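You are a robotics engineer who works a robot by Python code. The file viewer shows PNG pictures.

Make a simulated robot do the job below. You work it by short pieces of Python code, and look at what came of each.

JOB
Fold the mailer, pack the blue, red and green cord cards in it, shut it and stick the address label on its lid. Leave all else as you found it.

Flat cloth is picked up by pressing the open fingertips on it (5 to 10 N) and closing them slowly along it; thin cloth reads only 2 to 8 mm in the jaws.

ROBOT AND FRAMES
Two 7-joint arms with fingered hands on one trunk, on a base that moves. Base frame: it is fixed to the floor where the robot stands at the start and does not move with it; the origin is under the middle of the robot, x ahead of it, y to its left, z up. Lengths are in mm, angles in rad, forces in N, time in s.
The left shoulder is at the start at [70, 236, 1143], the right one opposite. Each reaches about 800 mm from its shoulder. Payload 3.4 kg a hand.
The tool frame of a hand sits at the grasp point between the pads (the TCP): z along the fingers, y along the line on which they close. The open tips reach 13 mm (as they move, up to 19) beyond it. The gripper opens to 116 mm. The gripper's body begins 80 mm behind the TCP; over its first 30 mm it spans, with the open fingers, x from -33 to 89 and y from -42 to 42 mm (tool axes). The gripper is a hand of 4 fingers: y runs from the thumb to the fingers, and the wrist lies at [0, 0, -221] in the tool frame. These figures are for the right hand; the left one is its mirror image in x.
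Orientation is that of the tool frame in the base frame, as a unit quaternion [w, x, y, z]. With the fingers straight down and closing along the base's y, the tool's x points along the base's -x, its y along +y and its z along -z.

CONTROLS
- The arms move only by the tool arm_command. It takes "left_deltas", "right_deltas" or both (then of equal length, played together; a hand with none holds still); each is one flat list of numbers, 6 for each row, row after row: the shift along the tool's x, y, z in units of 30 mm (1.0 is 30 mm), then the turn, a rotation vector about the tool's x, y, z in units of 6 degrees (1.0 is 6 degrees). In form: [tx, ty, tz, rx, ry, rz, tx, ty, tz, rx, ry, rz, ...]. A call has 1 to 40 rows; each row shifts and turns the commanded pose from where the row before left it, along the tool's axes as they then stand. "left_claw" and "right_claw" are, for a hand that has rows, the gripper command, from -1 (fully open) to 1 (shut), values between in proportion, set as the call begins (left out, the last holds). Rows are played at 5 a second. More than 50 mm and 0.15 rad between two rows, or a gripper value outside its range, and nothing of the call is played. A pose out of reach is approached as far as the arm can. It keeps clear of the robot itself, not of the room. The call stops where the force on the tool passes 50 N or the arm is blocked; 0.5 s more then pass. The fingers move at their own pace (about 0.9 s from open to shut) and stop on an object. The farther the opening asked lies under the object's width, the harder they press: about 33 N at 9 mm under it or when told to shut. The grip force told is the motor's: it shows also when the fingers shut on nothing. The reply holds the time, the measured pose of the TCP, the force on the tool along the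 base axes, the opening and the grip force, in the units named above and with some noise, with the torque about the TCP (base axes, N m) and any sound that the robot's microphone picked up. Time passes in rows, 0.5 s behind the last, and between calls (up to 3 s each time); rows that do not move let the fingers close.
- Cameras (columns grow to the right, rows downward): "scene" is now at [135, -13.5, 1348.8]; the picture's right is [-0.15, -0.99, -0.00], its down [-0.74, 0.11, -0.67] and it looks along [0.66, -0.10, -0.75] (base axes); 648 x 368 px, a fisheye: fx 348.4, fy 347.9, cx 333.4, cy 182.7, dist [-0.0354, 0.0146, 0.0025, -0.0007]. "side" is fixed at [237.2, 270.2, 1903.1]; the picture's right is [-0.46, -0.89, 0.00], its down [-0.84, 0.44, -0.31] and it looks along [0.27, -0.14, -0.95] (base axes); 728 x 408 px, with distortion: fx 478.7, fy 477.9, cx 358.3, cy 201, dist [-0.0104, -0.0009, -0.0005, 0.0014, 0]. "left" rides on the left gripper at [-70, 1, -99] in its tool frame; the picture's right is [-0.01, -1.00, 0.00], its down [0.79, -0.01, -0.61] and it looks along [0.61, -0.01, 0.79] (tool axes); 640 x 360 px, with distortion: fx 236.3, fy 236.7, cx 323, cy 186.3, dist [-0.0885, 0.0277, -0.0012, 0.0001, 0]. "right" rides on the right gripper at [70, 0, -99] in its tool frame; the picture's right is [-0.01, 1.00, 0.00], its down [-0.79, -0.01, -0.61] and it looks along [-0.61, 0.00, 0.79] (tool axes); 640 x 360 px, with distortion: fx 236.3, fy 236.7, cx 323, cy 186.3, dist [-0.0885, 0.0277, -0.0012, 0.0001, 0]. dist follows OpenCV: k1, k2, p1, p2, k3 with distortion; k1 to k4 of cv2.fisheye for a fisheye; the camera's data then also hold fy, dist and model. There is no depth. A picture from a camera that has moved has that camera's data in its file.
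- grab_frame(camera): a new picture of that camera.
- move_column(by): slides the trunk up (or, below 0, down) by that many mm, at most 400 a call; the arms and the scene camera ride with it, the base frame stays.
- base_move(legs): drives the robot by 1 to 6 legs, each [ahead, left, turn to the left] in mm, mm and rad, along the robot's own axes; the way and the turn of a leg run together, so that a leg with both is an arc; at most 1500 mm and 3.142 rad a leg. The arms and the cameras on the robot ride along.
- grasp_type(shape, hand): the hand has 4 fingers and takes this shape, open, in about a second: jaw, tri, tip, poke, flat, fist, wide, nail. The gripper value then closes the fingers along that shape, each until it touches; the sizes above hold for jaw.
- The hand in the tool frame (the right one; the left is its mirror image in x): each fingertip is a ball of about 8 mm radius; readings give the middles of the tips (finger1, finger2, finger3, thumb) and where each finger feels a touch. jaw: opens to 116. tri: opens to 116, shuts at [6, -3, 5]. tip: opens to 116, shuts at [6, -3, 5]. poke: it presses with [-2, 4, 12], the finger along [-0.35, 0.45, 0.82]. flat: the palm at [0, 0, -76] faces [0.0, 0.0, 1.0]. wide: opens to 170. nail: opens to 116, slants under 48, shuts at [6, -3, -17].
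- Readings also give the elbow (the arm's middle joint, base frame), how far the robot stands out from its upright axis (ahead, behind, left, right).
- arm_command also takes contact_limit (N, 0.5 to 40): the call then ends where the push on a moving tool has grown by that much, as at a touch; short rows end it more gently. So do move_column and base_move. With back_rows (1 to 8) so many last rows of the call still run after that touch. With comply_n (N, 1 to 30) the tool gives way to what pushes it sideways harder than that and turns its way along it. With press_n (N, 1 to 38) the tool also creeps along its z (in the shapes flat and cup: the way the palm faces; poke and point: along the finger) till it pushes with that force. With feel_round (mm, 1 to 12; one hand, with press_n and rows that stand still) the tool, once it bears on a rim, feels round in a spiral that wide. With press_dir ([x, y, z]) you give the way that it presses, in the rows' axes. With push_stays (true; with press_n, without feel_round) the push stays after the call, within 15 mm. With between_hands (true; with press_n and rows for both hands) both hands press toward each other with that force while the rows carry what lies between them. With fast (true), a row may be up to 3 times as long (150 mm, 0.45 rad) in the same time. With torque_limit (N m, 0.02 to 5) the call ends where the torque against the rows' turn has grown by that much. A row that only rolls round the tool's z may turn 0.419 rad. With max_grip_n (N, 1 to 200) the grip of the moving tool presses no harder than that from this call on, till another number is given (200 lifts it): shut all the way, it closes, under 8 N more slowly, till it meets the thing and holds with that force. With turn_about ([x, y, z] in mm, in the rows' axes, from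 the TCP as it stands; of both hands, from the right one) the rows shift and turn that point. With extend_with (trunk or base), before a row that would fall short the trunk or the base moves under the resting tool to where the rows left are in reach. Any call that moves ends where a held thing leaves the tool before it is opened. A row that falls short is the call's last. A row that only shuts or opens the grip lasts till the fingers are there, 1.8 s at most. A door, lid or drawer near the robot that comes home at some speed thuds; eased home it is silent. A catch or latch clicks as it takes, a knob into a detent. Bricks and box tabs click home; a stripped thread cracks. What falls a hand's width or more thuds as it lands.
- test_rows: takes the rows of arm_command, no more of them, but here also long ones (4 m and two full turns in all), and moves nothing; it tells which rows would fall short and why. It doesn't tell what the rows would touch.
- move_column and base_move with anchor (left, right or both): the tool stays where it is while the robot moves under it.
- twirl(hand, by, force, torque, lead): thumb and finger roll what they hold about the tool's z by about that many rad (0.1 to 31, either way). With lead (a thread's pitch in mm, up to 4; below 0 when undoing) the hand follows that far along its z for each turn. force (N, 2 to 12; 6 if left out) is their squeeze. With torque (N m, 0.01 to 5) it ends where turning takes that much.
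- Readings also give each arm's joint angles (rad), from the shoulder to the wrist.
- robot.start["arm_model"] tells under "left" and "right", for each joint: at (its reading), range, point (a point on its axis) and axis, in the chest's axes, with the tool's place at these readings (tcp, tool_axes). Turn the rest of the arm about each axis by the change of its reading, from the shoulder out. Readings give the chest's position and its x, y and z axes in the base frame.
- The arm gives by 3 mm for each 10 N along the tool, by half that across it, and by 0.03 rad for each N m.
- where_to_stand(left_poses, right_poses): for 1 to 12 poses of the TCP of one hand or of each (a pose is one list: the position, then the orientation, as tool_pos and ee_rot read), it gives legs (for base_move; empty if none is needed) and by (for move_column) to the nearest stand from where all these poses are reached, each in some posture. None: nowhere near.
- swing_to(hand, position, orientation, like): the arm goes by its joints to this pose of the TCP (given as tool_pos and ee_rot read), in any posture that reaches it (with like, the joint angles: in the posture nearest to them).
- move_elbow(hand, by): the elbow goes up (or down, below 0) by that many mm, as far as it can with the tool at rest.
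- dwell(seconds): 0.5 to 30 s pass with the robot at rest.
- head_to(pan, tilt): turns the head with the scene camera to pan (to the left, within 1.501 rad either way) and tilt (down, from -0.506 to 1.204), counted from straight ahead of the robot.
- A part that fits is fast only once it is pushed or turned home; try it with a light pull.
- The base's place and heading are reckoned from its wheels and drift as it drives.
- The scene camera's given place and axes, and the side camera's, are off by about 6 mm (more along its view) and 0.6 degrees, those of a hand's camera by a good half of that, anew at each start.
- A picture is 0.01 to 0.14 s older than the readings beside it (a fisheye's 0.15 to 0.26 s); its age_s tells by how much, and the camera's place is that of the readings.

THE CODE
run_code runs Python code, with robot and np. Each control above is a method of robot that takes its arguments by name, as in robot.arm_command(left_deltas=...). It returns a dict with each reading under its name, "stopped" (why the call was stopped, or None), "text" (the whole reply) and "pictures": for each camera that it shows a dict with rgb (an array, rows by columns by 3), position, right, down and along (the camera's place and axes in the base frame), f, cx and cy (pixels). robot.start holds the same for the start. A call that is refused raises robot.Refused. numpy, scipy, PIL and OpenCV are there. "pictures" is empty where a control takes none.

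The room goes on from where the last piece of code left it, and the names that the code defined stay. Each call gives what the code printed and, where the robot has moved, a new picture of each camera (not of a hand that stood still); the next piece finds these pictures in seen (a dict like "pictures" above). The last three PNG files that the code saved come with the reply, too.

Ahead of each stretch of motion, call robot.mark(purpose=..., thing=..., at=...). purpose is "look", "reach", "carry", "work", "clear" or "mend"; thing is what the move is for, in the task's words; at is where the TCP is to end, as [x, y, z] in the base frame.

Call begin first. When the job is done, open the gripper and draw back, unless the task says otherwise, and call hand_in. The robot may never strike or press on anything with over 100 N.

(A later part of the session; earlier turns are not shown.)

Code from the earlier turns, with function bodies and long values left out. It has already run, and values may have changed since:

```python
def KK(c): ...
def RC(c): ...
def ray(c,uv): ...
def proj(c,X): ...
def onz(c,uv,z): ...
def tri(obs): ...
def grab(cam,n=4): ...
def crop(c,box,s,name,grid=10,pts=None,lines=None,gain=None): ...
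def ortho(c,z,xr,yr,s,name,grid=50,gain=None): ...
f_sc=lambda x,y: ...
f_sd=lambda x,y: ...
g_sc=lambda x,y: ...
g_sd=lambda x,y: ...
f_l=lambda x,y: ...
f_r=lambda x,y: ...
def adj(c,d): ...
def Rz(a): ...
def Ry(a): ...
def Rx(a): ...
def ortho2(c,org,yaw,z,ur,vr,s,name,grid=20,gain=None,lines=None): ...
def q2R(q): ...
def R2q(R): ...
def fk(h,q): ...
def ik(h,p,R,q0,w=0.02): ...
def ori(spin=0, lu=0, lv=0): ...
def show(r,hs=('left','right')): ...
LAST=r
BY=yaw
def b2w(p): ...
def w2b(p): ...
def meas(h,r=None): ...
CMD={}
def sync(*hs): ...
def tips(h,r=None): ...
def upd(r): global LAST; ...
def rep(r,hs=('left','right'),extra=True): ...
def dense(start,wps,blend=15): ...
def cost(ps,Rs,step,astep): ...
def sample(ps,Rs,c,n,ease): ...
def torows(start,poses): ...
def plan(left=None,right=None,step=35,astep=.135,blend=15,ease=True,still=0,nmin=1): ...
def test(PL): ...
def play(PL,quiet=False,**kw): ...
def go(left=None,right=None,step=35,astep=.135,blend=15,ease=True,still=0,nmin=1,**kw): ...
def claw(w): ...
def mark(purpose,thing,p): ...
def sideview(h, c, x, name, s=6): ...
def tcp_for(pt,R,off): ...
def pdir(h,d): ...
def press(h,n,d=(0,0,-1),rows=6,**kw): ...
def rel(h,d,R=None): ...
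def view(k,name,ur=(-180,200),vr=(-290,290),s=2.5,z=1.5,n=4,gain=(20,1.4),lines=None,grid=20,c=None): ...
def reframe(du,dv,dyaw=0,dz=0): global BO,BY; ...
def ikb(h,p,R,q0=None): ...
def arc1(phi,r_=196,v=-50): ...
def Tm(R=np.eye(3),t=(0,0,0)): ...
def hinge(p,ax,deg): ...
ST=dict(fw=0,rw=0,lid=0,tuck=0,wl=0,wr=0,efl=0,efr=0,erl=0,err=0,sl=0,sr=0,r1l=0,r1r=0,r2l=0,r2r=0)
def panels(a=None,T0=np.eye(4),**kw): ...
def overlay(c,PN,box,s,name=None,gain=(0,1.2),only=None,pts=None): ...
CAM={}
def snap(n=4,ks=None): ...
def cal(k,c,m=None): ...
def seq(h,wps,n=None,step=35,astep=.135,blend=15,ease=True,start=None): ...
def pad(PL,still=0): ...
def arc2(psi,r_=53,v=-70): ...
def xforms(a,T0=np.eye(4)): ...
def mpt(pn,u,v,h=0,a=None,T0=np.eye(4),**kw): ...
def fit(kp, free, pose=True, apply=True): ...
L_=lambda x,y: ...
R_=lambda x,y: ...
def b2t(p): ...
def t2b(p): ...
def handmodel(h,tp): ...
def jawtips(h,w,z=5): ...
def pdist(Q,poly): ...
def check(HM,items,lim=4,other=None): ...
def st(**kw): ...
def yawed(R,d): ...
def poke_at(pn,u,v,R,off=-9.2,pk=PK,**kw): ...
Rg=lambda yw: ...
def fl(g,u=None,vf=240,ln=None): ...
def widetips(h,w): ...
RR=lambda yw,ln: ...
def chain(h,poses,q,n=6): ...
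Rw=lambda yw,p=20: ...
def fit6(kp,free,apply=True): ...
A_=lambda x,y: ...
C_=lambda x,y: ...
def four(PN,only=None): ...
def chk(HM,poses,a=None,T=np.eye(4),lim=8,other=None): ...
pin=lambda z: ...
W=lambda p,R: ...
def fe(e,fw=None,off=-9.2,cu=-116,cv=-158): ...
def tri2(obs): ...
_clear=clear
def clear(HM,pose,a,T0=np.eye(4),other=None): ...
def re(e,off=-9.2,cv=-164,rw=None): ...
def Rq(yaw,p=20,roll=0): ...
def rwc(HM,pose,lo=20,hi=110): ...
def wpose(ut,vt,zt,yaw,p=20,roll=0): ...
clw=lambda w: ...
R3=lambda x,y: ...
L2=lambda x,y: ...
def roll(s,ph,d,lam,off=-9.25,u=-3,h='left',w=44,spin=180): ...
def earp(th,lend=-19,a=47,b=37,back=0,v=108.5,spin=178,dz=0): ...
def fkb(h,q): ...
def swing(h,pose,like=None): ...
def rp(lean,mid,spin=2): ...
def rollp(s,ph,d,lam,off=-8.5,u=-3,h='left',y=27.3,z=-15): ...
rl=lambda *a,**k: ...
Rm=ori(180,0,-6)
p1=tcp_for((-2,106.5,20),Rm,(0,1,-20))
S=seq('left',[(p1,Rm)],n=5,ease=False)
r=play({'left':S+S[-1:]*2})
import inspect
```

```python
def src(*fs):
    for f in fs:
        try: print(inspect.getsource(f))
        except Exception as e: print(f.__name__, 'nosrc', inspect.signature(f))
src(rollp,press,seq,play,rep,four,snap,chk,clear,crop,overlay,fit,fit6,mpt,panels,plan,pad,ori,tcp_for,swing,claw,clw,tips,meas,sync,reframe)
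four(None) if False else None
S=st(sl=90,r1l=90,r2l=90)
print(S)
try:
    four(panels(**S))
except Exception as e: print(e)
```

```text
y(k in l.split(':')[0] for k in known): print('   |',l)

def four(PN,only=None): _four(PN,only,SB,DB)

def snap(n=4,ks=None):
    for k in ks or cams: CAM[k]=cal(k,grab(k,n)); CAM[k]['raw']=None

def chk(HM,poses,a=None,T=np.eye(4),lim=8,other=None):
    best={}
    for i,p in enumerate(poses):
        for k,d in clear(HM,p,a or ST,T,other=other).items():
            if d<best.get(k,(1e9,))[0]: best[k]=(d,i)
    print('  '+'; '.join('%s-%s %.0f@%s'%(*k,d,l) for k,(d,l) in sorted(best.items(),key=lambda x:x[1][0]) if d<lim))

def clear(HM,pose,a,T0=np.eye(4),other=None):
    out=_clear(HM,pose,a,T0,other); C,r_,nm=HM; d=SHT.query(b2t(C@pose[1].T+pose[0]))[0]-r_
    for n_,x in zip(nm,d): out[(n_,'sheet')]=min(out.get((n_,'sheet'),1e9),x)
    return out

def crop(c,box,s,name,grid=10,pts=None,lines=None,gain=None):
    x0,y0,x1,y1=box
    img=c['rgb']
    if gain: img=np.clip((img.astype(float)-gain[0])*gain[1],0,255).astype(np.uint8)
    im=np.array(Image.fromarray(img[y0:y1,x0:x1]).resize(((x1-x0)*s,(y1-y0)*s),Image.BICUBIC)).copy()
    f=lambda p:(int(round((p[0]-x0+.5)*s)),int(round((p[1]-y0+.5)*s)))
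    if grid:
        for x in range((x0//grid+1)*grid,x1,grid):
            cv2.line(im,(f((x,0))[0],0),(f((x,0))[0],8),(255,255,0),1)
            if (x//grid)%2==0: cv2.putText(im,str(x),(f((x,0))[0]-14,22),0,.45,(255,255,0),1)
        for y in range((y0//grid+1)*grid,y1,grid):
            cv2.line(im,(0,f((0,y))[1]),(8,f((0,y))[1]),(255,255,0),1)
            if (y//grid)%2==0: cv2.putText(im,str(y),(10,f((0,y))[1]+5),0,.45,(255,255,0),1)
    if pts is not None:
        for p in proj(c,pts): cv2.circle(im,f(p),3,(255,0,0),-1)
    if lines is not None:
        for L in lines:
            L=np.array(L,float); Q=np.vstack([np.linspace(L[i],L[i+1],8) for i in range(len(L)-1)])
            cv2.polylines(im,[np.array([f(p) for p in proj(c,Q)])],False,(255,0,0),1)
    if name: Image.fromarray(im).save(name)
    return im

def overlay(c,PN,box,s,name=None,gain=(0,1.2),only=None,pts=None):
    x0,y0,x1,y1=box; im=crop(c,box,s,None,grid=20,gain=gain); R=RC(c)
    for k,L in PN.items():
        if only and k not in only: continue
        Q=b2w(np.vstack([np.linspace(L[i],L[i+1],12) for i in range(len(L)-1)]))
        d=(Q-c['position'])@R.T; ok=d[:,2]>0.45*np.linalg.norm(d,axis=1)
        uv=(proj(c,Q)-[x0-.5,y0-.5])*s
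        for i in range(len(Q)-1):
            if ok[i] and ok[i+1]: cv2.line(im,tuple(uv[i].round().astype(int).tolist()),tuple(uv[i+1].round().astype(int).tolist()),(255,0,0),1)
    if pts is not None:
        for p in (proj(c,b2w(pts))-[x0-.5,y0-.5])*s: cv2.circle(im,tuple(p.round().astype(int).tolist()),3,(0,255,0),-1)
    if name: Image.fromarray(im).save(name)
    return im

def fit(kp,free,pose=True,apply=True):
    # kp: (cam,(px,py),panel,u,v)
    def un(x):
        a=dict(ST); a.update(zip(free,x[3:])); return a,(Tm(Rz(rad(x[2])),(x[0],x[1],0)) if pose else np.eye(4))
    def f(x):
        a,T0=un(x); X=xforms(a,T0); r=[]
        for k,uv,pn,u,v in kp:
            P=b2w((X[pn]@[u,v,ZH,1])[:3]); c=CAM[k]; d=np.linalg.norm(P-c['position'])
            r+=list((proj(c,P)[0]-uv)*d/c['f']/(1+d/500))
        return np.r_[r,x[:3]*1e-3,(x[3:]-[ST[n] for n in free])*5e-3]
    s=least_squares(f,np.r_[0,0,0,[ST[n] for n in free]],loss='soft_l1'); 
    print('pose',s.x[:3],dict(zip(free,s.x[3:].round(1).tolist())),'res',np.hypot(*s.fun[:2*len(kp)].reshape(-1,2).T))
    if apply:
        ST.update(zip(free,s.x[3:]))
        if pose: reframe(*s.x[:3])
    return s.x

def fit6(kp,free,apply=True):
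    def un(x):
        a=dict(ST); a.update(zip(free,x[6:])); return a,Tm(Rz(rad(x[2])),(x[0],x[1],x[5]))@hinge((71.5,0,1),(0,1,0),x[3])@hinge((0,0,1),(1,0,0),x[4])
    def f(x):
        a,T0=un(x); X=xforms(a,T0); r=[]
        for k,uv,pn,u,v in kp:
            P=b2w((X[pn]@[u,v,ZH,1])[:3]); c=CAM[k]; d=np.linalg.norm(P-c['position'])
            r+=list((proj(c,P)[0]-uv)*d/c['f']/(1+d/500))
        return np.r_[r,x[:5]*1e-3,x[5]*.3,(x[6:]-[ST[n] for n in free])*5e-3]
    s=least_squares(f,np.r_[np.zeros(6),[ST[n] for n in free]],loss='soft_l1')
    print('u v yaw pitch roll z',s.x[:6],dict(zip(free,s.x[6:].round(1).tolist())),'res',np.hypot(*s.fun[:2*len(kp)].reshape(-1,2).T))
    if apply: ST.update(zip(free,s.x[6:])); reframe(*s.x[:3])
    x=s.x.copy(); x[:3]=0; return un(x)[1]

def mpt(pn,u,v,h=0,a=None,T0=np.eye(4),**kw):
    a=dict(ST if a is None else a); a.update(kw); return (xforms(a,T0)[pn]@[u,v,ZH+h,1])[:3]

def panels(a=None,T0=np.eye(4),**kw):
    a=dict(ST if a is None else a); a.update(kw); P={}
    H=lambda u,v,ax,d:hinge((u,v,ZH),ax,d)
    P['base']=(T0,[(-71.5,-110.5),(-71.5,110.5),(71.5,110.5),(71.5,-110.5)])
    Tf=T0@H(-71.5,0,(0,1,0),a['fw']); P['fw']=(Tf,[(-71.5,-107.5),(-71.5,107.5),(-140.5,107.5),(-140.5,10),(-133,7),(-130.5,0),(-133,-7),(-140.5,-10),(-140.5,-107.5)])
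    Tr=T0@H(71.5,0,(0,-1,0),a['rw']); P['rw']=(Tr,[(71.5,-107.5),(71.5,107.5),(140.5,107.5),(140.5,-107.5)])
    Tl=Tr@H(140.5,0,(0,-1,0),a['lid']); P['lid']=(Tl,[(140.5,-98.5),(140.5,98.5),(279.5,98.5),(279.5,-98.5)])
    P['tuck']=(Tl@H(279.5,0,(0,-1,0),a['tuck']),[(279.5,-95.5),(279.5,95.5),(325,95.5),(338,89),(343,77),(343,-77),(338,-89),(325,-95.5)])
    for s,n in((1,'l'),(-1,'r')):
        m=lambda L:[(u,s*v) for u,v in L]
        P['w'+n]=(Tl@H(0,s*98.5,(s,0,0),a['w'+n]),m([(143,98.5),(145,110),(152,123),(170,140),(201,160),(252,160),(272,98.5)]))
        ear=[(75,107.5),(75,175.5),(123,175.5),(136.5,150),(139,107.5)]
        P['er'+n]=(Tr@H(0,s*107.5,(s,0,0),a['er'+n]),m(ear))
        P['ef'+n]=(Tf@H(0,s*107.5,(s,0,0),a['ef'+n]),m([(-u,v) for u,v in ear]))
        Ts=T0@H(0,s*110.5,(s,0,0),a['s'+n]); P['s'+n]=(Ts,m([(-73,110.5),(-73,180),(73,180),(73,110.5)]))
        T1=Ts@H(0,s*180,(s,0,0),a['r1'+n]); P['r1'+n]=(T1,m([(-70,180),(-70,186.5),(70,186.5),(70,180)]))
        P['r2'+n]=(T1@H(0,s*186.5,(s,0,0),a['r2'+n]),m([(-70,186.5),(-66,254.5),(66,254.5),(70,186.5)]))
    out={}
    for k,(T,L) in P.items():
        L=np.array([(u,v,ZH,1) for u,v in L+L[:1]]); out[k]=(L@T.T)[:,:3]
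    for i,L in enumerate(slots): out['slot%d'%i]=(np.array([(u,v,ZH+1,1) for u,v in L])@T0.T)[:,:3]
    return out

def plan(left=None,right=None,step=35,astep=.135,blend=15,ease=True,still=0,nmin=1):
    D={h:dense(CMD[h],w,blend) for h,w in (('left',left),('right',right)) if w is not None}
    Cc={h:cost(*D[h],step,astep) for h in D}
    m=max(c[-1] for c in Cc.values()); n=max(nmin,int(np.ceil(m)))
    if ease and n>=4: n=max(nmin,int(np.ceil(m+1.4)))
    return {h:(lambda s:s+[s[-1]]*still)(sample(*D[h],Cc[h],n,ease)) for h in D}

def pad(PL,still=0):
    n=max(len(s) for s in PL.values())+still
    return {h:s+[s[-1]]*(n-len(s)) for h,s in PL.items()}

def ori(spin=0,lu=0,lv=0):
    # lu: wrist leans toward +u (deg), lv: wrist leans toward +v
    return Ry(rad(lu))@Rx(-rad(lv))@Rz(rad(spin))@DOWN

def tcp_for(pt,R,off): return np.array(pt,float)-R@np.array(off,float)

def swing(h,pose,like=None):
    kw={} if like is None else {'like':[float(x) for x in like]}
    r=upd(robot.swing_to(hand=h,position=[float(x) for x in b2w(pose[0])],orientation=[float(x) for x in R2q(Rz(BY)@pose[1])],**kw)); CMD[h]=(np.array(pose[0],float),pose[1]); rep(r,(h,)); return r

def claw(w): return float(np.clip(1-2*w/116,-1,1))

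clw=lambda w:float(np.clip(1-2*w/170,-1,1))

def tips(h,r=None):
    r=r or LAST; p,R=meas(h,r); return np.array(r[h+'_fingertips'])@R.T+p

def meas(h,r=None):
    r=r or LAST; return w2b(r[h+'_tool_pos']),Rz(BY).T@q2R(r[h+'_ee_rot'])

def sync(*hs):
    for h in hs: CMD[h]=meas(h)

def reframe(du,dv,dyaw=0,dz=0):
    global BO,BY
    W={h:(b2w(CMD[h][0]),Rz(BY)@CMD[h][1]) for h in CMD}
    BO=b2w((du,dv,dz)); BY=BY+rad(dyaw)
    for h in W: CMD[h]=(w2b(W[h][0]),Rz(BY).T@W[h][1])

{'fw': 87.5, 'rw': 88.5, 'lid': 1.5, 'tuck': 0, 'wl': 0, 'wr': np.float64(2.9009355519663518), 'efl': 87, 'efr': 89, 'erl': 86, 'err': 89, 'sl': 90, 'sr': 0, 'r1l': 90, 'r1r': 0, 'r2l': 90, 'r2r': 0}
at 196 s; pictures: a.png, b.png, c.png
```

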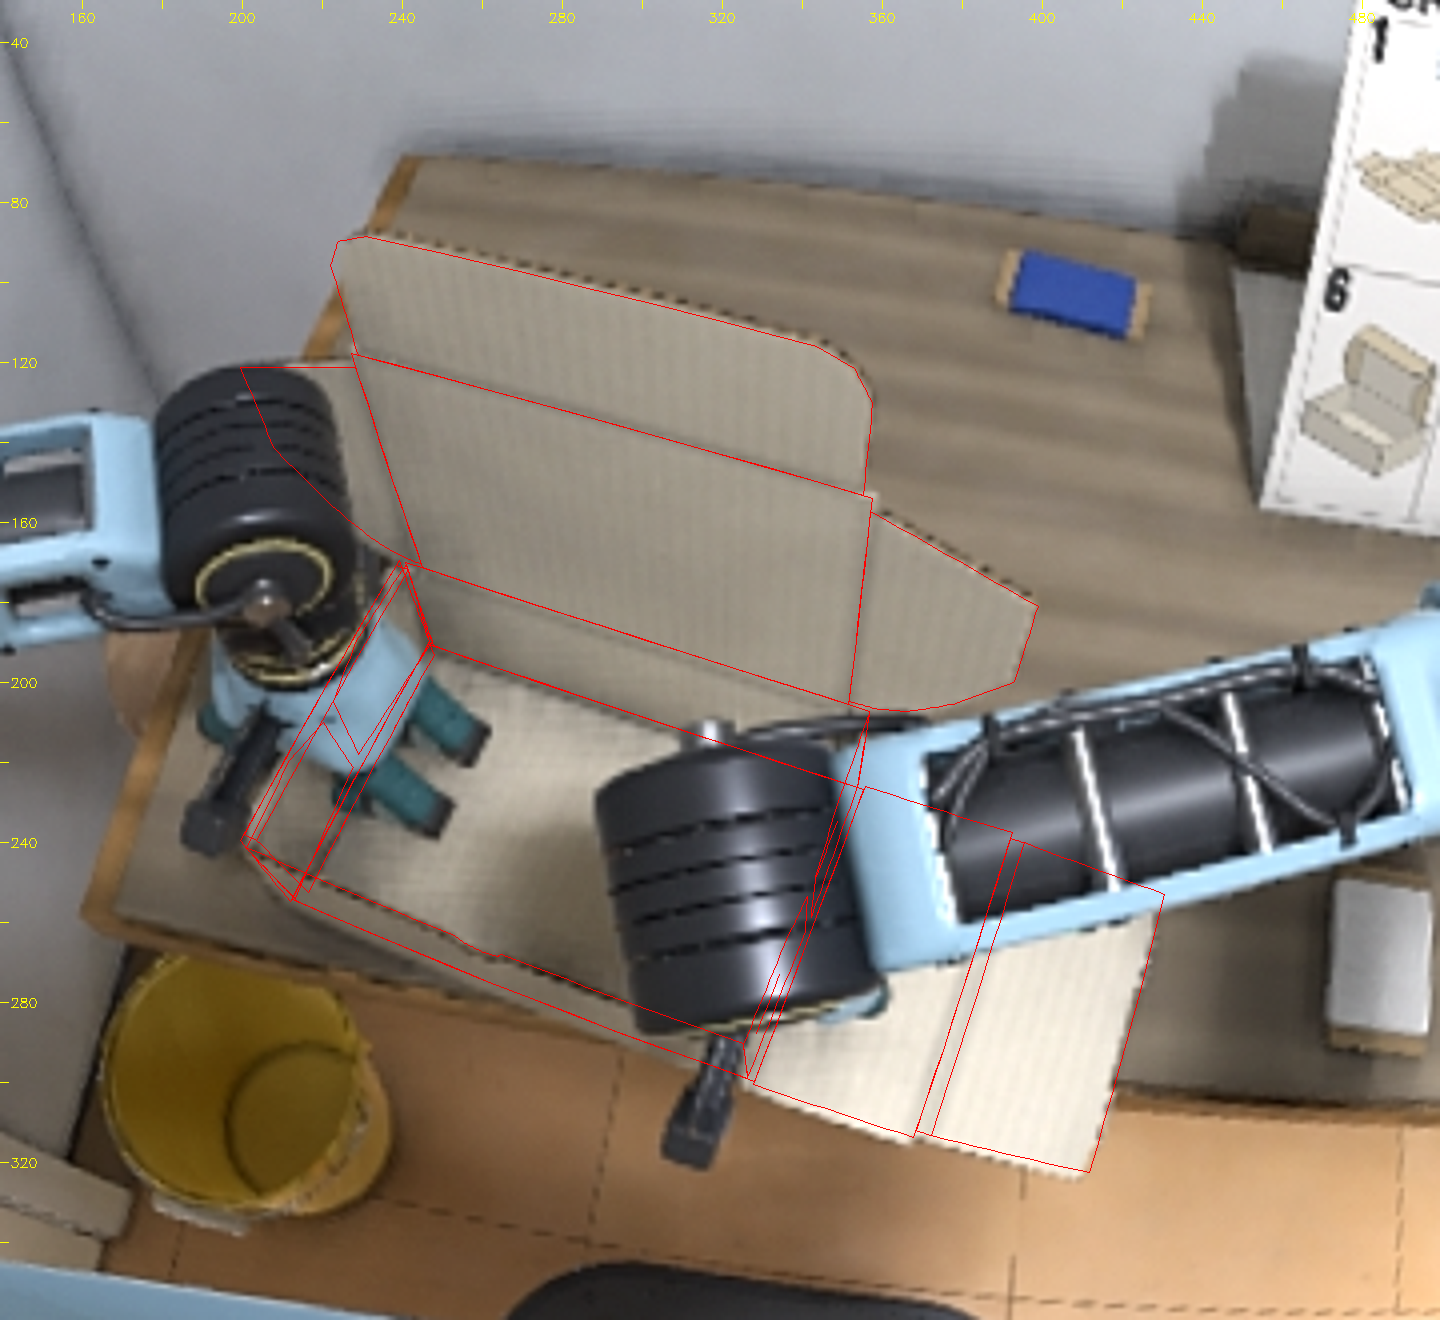

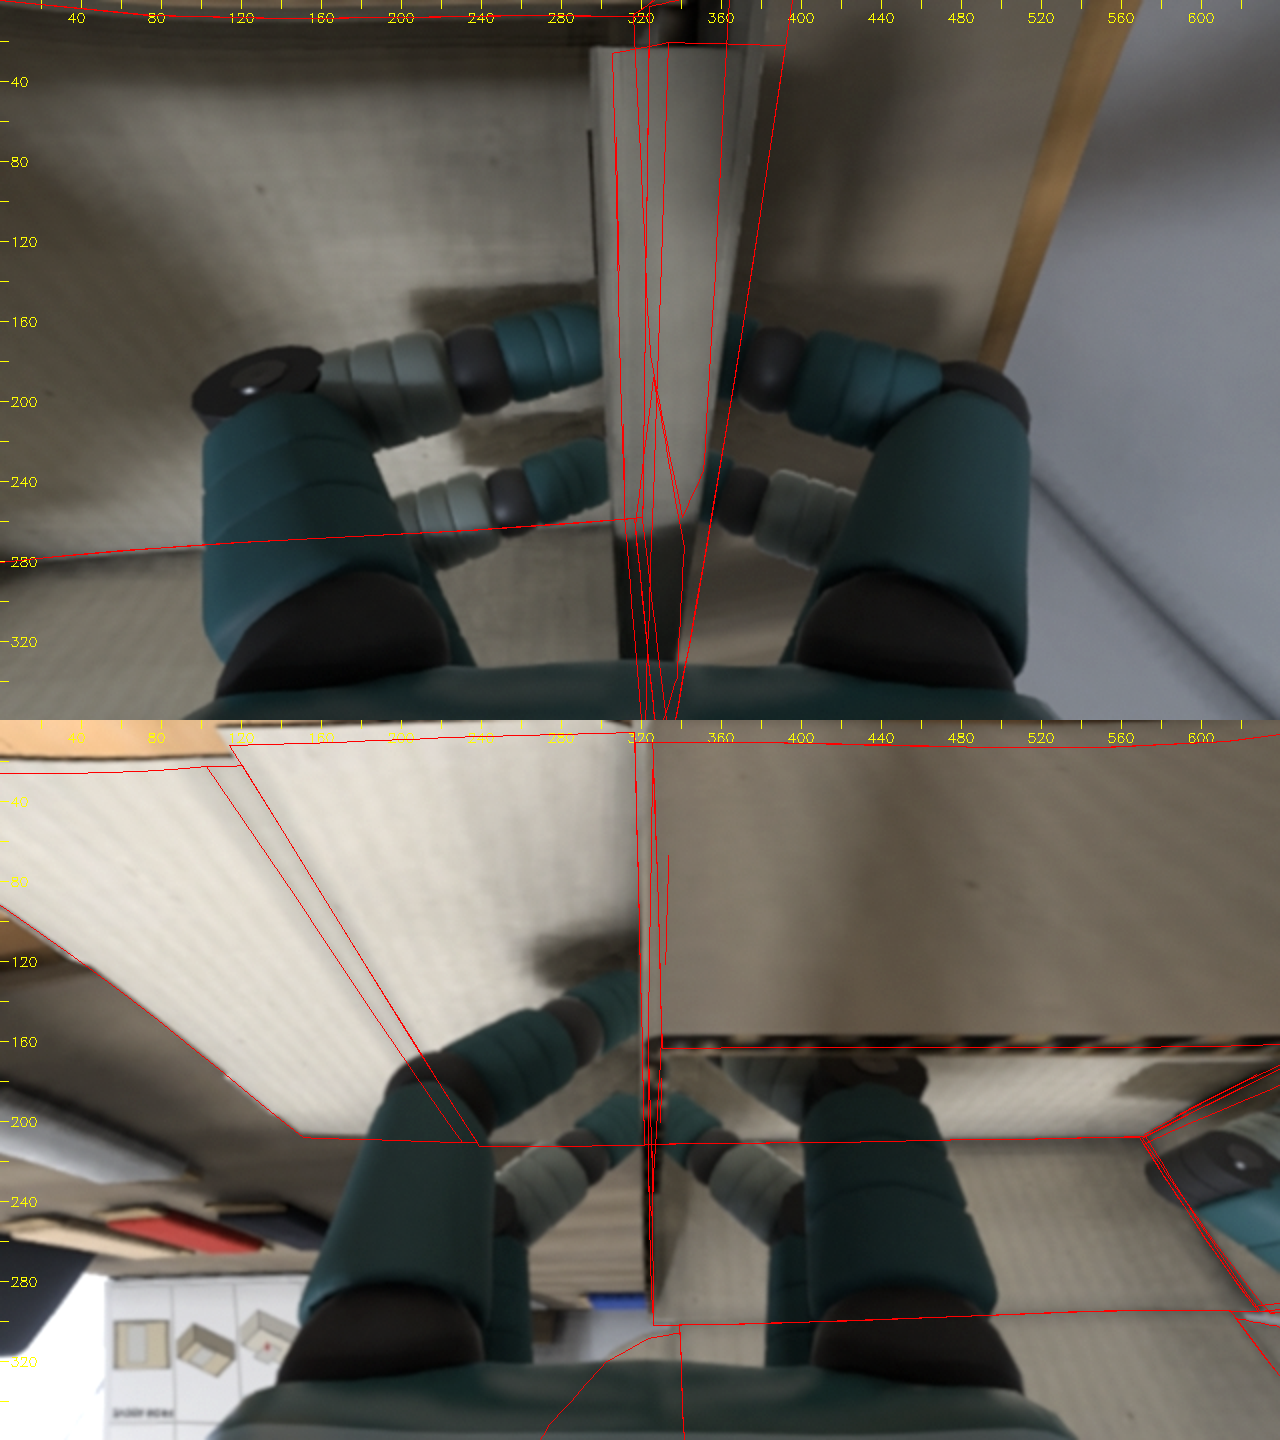

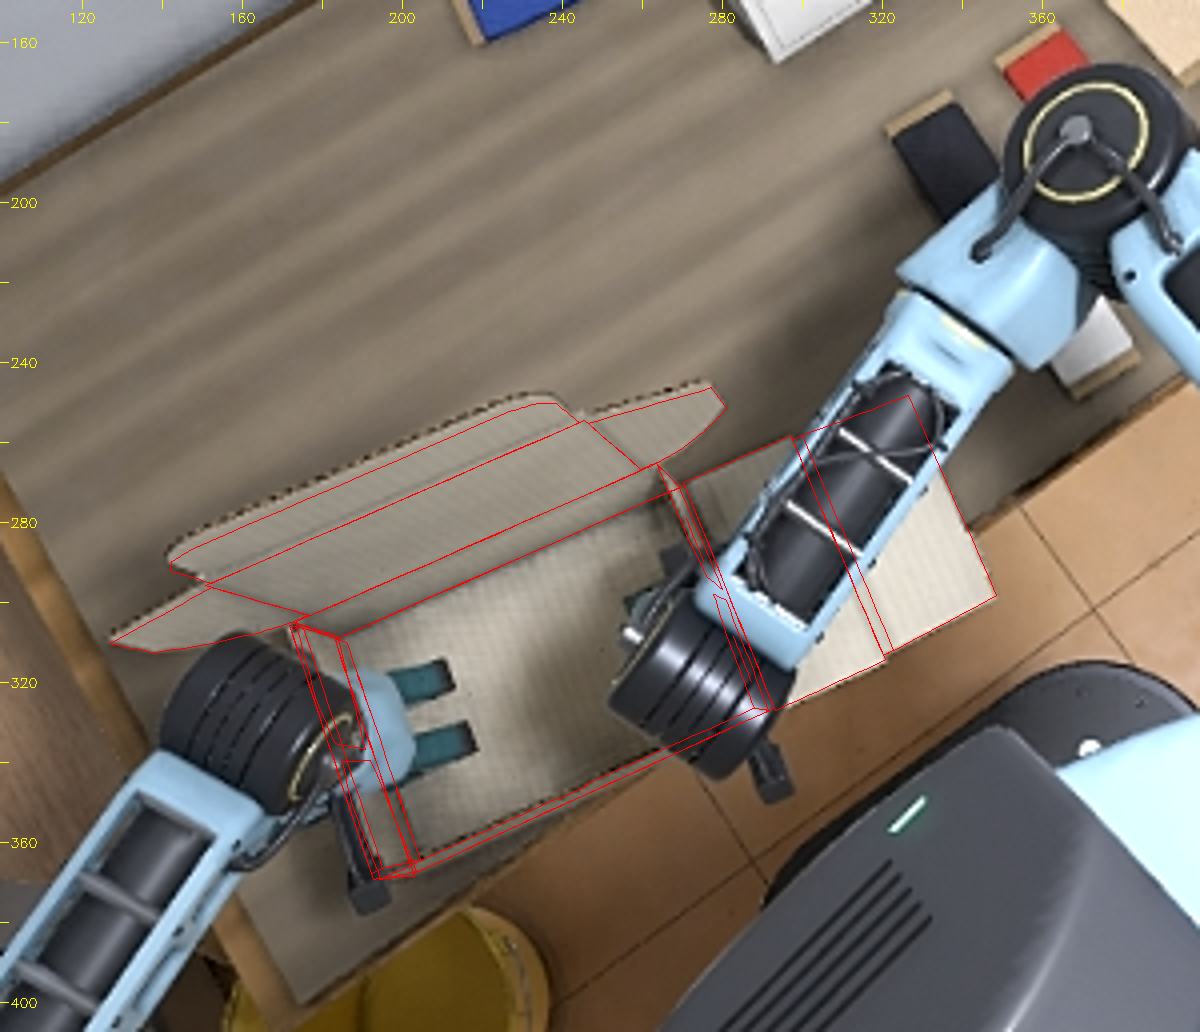

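```python
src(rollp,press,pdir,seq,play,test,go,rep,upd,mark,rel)
crop(CAM['left'],(260,10,420,340),4,'a.png',gain=(0,1.6))
print(tips('left'),meas('left')[0],CMD['left'][0])
```

```text
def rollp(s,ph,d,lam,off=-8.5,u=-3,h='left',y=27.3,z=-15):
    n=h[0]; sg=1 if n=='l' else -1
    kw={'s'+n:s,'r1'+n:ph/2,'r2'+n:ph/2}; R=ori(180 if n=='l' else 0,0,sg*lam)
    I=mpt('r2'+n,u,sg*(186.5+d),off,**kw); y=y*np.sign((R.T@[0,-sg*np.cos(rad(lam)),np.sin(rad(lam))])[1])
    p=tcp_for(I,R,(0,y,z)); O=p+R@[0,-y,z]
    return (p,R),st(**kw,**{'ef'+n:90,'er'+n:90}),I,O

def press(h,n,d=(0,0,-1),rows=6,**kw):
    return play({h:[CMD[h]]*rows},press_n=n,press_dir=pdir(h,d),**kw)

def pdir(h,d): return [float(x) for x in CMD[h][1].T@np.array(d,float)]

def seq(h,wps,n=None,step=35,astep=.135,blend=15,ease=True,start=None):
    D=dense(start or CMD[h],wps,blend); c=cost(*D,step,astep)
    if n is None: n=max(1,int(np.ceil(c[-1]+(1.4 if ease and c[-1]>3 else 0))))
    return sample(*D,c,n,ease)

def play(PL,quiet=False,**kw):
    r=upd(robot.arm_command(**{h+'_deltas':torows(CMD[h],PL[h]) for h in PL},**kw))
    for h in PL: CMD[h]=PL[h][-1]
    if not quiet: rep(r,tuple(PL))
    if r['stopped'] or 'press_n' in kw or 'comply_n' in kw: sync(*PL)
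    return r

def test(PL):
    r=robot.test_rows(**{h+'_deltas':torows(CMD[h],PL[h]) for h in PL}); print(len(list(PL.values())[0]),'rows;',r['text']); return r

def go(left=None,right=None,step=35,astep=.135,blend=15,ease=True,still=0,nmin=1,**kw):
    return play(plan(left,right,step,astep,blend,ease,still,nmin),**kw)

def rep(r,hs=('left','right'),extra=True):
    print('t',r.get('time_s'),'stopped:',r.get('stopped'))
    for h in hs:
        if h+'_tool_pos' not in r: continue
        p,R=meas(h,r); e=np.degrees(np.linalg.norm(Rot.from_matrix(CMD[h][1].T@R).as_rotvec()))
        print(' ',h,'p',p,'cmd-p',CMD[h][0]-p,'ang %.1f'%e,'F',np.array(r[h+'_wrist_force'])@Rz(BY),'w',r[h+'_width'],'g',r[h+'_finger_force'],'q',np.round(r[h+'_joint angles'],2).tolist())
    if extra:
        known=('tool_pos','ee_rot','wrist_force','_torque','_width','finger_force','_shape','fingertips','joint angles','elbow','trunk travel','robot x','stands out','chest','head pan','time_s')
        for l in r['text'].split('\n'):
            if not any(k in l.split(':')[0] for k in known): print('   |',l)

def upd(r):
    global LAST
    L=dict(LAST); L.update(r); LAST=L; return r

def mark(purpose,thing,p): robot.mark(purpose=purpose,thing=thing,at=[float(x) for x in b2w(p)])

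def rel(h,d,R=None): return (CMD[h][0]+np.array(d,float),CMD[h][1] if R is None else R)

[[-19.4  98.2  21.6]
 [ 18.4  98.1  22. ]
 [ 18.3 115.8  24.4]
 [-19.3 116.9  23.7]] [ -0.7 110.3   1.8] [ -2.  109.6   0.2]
at 196 s; pictures: a.png
```

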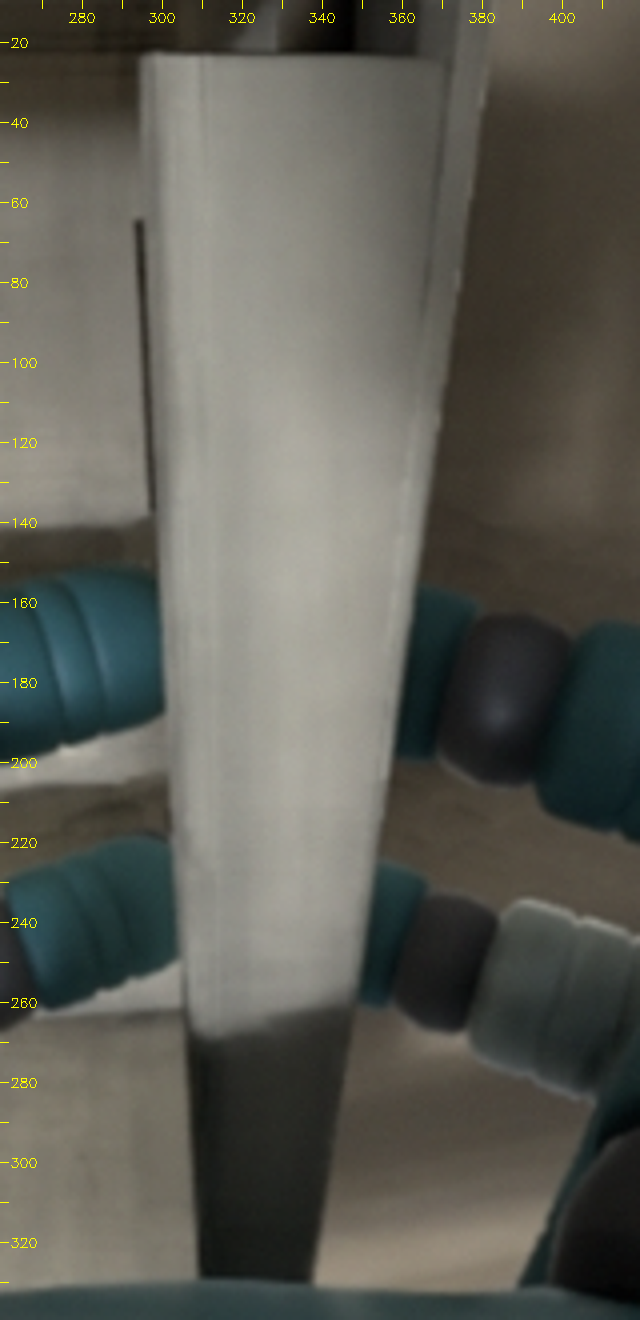

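```python
mark('work','mailer left inner wall: press its top down',meas('left')[0]+[0,0,-5])
r=press('left',26,rows=10,max_grip_n=10)
print(tips('left'))
snap(2); crop(CAM['left'],(260,10,420,340),4,'a.png',gain=(0,1.6));
```

```text
t 198.6 stopped: None
  left p [  0.3 109.7 -10.2] cmd-p [-2.3 -0.1 10.4] ang 0.5 F [ 0.7  1.5 17.1] w 11.6 g 10.5 q [0.93, 1.06, -1.44, 2.11, -2.14, 1.44, 2.47]
   | left_mean force: [-0.41, 2.97, 17.93]
   | left_touch: [[-18.9, 4.4, -21.7], [18.7, 5.5, -22.1], [18.2, -4.1, -21.1], [-18.7, -3.8, -20.7]]
   | right_mean force: [1.2, -0.38, 14.07]
   | right_still pressing with: 14
   | right_touch: [[20.1, 2.1, 5.3], [-19.3, 0.3, 3.2], [-18.4, -1.3, 3.3], [19.1, -2.6, 6.9]]
   | left joints allow a turn about the tool's z of: [5.585, -0.524]
   | heard: click, click
[[-18.7  95.9  11.2]
 [ 19.   96.6  11. ]
 [ 19.  117.3  12.6]
 [-18.7 117.3  10.6]]
at 199 s; pictures: scene, left, side, a.png
```

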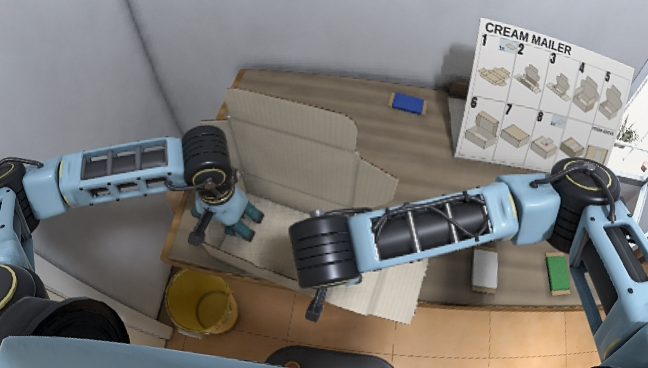

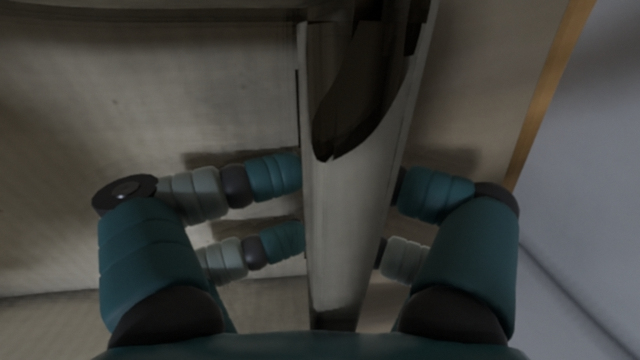

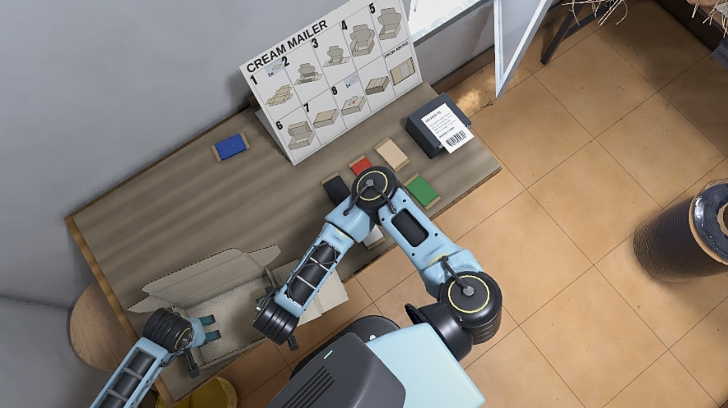

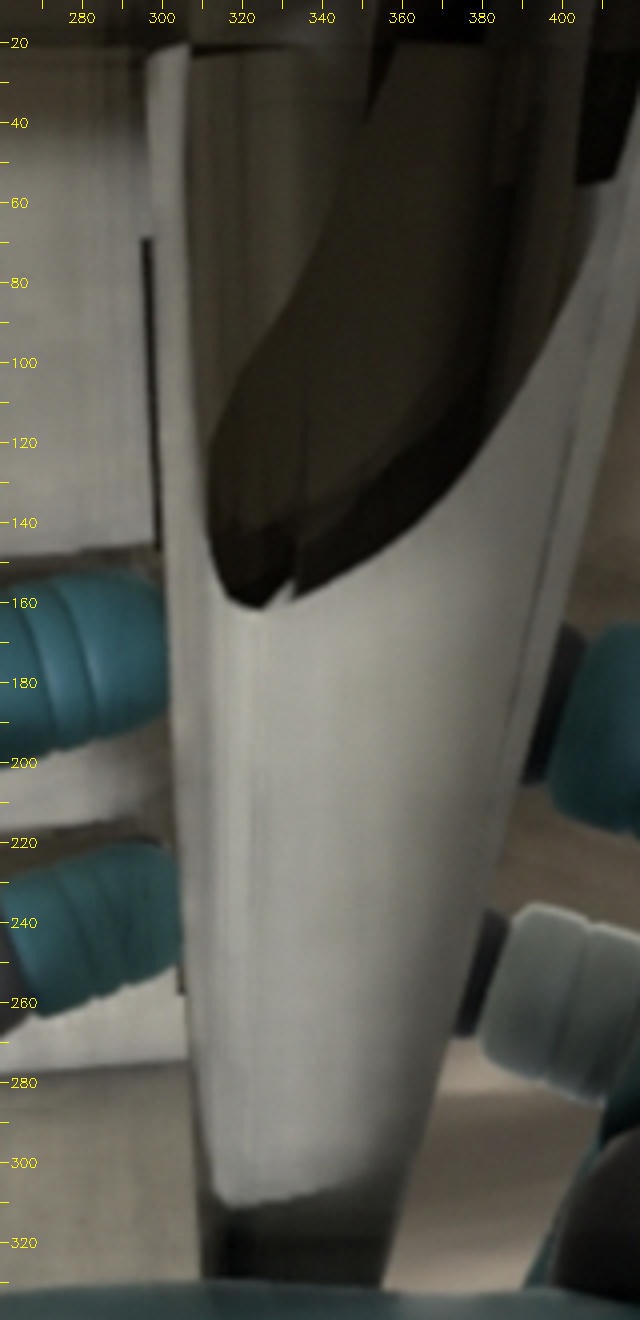

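```python
ST.update(sl=90,r1l=90,r2l=90)
import linecache
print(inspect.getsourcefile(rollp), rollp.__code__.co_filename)
ks=[k for k in linecache.cache if 'piece' in k or k.startswith('<')]
print(len(ks),ks[:5],ks[-5:])
```

```text
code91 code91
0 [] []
at 199 s; pictures: none, as the robot has not moved
```

```python
ks=sorted([k for k in linecache.cache if k.startswith('code')],key=lambda s:int(s[4:]))
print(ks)
out=''
for k in ks:
    L=linecache.cache[k][2]; t=''.join(L)
    if 'mark(' in t and int(k[4:])>55: out+='#### '+k+'\n'+t+'\n'
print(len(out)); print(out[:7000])
```

```text
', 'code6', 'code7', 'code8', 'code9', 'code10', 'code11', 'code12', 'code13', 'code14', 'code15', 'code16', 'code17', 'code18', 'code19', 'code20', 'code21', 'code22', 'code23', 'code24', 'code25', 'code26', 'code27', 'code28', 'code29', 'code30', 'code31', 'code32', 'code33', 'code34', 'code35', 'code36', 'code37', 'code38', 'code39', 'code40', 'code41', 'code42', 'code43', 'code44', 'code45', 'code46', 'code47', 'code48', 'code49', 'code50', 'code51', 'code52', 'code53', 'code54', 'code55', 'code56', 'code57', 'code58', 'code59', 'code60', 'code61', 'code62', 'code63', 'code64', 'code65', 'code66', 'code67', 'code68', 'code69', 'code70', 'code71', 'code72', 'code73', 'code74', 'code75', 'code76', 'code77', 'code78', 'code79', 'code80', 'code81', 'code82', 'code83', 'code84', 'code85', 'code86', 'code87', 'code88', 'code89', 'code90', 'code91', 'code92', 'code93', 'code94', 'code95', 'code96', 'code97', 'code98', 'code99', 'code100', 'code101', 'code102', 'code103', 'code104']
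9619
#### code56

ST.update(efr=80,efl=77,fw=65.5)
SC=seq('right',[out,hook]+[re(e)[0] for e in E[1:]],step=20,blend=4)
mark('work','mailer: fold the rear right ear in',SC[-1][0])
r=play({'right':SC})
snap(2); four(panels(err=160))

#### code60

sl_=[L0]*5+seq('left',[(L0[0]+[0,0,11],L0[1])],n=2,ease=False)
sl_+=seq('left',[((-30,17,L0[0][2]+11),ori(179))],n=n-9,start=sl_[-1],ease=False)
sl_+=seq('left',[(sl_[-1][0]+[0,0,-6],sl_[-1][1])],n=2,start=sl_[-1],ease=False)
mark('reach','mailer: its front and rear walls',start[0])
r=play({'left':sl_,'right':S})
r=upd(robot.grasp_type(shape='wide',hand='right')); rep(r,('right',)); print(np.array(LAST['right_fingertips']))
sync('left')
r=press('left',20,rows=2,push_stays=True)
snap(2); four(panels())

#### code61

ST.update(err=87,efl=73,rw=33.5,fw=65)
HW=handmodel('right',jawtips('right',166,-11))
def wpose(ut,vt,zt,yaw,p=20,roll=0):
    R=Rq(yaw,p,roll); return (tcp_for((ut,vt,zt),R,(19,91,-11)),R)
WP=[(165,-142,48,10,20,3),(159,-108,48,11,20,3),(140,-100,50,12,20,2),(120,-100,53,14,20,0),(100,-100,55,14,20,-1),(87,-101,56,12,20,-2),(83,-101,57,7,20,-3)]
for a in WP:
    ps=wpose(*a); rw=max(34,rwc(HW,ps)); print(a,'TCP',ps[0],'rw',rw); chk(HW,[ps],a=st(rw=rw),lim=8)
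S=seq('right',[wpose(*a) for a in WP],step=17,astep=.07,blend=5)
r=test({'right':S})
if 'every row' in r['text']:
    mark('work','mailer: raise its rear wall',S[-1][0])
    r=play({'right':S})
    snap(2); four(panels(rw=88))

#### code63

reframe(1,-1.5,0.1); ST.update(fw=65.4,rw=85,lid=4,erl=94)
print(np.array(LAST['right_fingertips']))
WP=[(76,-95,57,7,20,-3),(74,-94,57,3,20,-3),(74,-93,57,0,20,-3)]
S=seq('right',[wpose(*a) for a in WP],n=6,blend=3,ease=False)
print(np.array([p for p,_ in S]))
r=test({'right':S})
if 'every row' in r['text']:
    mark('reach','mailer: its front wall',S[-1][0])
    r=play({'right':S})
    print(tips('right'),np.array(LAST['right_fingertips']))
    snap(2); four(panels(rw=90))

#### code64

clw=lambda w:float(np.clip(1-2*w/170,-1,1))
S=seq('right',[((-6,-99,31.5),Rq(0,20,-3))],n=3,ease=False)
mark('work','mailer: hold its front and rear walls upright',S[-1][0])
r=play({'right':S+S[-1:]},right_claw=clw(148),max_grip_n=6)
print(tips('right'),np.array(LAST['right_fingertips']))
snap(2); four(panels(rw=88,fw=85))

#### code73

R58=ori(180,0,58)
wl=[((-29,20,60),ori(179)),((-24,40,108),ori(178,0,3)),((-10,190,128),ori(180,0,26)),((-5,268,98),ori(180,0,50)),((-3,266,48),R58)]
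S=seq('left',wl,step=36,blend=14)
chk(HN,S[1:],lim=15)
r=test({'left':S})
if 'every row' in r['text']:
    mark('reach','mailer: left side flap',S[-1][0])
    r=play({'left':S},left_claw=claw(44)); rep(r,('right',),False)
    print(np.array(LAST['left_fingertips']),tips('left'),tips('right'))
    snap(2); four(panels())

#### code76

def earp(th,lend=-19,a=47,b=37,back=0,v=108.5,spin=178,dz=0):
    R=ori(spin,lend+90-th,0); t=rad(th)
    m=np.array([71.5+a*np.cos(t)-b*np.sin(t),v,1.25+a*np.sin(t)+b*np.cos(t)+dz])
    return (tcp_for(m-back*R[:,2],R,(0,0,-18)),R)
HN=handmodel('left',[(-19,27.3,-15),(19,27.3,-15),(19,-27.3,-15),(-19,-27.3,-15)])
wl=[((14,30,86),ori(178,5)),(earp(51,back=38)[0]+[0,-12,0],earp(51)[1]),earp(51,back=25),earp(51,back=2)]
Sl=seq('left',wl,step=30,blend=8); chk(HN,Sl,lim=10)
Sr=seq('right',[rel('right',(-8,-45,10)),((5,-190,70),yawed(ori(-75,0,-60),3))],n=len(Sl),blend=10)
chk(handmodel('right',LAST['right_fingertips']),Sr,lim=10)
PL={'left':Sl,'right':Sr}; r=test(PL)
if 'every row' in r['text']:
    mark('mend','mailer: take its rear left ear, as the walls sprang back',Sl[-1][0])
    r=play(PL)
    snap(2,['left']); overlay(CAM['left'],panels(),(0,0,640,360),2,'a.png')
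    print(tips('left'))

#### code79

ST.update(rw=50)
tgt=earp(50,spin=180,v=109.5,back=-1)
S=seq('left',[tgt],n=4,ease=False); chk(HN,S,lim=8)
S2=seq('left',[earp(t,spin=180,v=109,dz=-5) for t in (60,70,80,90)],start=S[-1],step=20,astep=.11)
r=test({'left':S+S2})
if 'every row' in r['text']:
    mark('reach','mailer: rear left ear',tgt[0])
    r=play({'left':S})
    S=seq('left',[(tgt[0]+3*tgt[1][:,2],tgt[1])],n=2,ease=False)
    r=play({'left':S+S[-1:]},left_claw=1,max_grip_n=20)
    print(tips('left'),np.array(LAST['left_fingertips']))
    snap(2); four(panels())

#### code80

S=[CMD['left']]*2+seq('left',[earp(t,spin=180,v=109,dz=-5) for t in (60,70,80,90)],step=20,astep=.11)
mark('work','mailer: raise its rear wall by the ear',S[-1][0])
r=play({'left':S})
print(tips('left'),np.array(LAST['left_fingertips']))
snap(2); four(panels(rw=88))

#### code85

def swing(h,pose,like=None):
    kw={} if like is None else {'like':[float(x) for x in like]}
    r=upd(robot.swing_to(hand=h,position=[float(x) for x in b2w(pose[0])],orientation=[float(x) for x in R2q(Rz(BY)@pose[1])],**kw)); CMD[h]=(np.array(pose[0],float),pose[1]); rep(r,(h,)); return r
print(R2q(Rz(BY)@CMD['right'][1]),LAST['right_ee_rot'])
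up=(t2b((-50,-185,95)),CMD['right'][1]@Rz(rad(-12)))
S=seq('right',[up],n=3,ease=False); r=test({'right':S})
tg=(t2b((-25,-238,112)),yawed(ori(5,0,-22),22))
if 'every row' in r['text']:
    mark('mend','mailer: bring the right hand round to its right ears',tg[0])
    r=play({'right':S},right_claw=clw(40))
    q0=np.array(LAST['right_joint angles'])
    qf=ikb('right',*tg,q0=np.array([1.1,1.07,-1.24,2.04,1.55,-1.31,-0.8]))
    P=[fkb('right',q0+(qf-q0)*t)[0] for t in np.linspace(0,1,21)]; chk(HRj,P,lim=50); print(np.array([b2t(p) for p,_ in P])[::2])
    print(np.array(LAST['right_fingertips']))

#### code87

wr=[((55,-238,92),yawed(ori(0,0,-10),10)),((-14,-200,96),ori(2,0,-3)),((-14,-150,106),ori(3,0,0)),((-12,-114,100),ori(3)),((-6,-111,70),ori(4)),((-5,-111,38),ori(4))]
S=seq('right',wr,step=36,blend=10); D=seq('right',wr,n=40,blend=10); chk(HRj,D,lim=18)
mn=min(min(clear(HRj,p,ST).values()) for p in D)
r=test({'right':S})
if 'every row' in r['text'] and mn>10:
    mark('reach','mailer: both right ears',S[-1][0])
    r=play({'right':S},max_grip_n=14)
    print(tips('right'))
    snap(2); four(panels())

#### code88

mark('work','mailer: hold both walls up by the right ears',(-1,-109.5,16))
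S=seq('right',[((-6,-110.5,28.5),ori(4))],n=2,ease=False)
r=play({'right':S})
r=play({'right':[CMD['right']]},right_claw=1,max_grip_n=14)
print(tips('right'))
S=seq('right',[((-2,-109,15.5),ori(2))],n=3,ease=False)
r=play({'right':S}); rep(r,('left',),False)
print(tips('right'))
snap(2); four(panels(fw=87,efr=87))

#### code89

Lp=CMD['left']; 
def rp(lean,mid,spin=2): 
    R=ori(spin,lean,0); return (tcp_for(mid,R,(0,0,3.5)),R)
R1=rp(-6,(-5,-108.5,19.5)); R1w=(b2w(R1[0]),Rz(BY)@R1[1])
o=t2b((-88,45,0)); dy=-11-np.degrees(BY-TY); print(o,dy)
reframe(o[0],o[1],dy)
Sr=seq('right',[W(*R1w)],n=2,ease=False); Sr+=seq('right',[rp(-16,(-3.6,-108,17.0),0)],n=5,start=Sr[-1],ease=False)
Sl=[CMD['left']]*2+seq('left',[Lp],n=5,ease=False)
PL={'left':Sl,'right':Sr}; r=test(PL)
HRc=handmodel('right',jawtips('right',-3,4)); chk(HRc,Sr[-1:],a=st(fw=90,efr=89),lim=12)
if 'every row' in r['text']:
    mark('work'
at 199 s; pictures: none, as the robot has not moved
```

```python
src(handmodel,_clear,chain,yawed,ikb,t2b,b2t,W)
HNr=handmodel('right',[(-19,28.2,-14),(19,28.2,-14),(19,-28.2,-14),(-19,-28.2,-14)])
C,r_,nm=HNr
for c,x,n in list(zip(C,r_,nm))[:14]: print(n,c,x)
print(set(nm))
```

```text
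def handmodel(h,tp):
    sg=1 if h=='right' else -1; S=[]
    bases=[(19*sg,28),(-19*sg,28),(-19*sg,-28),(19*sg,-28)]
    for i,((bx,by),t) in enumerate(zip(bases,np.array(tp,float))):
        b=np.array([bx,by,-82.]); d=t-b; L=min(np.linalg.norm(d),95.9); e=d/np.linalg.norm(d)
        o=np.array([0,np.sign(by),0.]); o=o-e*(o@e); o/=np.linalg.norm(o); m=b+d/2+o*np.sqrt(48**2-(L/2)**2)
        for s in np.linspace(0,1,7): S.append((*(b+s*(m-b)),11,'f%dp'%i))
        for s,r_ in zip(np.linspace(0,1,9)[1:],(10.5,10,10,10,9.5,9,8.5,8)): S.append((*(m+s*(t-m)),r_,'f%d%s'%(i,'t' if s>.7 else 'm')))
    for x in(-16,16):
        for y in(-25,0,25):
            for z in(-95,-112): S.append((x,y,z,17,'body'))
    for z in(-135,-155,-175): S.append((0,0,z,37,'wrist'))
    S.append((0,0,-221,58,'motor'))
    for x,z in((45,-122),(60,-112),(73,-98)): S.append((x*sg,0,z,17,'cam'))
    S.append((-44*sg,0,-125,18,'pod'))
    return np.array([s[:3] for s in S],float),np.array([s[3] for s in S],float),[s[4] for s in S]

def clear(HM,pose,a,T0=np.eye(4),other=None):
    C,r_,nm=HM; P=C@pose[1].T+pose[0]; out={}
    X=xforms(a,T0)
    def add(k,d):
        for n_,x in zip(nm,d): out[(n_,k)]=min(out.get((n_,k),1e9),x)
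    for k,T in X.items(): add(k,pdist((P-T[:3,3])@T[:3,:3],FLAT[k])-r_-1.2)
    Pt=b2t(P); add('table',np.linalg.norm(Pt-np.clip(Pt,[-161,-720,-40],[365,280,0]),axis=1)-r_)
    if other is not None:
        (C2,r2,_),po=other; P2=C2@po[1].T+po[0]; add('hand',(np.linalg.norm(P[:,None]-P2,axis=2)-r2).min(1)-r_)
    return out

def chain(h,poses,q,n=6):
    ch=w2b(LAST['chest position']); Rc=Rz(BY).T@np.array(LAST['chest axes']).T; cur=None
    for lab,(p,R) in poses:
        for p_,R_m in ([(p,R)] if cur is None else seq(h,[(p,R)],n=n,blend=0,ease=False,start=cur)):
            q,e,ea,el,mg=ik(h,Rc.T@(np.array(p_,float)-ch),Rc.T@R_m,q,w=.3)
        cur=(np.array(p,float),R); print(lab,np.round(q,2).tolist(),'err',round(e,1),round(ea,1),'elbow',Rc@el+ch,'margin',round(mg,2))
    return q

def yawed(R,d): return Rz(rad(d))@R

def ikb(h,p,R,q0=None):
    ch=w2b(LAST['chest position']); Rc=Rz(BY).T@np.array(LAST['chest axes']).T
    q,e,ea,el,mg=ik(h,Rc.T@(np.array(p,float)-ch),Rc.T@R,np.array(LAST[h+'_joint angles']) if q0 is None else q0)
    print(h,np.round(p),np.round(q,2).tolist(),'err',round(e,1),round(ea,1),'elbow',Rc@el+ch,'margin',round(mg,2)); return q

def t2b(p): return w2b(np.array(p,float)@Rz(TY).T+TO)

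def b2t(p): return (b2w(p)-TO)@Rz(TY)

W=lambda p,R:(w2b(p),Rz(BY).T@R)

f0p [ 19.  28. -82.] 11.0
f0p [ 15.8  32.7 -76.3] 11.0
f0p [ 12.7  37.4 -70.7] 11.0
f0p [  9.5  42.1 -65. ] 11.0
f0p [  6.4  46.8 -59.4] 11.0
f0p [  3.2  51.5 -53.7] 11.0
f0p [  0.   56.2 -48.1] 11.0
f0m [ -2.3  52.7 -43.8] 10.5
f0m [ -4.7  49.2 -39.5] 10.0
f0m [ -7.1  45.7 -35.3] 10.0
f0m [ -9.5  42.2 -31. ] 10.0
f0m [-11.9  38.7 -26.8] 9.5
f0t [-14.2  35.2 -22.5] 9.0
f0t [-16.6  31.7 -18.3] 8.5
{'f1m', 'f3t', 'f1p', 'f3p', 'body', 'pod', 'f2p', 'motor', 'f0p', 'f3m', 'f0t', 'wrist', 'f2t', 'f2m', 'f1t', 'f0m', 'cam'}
at 199 s; pictures: none, as the robot has not moved
```

```python
c=CAM['left']; p,R=meas('left')
def intool(h,uv,x):
    c=CAM[h]; p,R=meas(h); o=(w2b(c['position'])-p)@R; d=np.ravel(ray(c,uv))@Rz(BY)@R; return o+d*(x-o[0])/d[0]
print(intool('left',(125,191),-29),intool('left',(490,195),-29),intool('left',(240,180),-25),intool('left',(175,185),-25))
HM=handmodel('left',LAST['left_fingertips']); C,r_,nm=HM
print(C[6],C[21],C[36],C[51])
overlay(c,{},(0,0,640,360),2,'a.png',gain=(0,1.6),pts=C[:60]@R.T+p);
```

```text
[-29.   57.2 -49.7] [-29.  -49.6 -50.9] [-25.   26.3 -38.5] [-25.   47.4 -41.4]
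[-18.9  55.2 -42.4] [ 18.9  54.6 -42.1] [ 18.9 -53.6 -41.4] [-18.9 -53.  -41. ]
at 199 s; pictures: a.png
```

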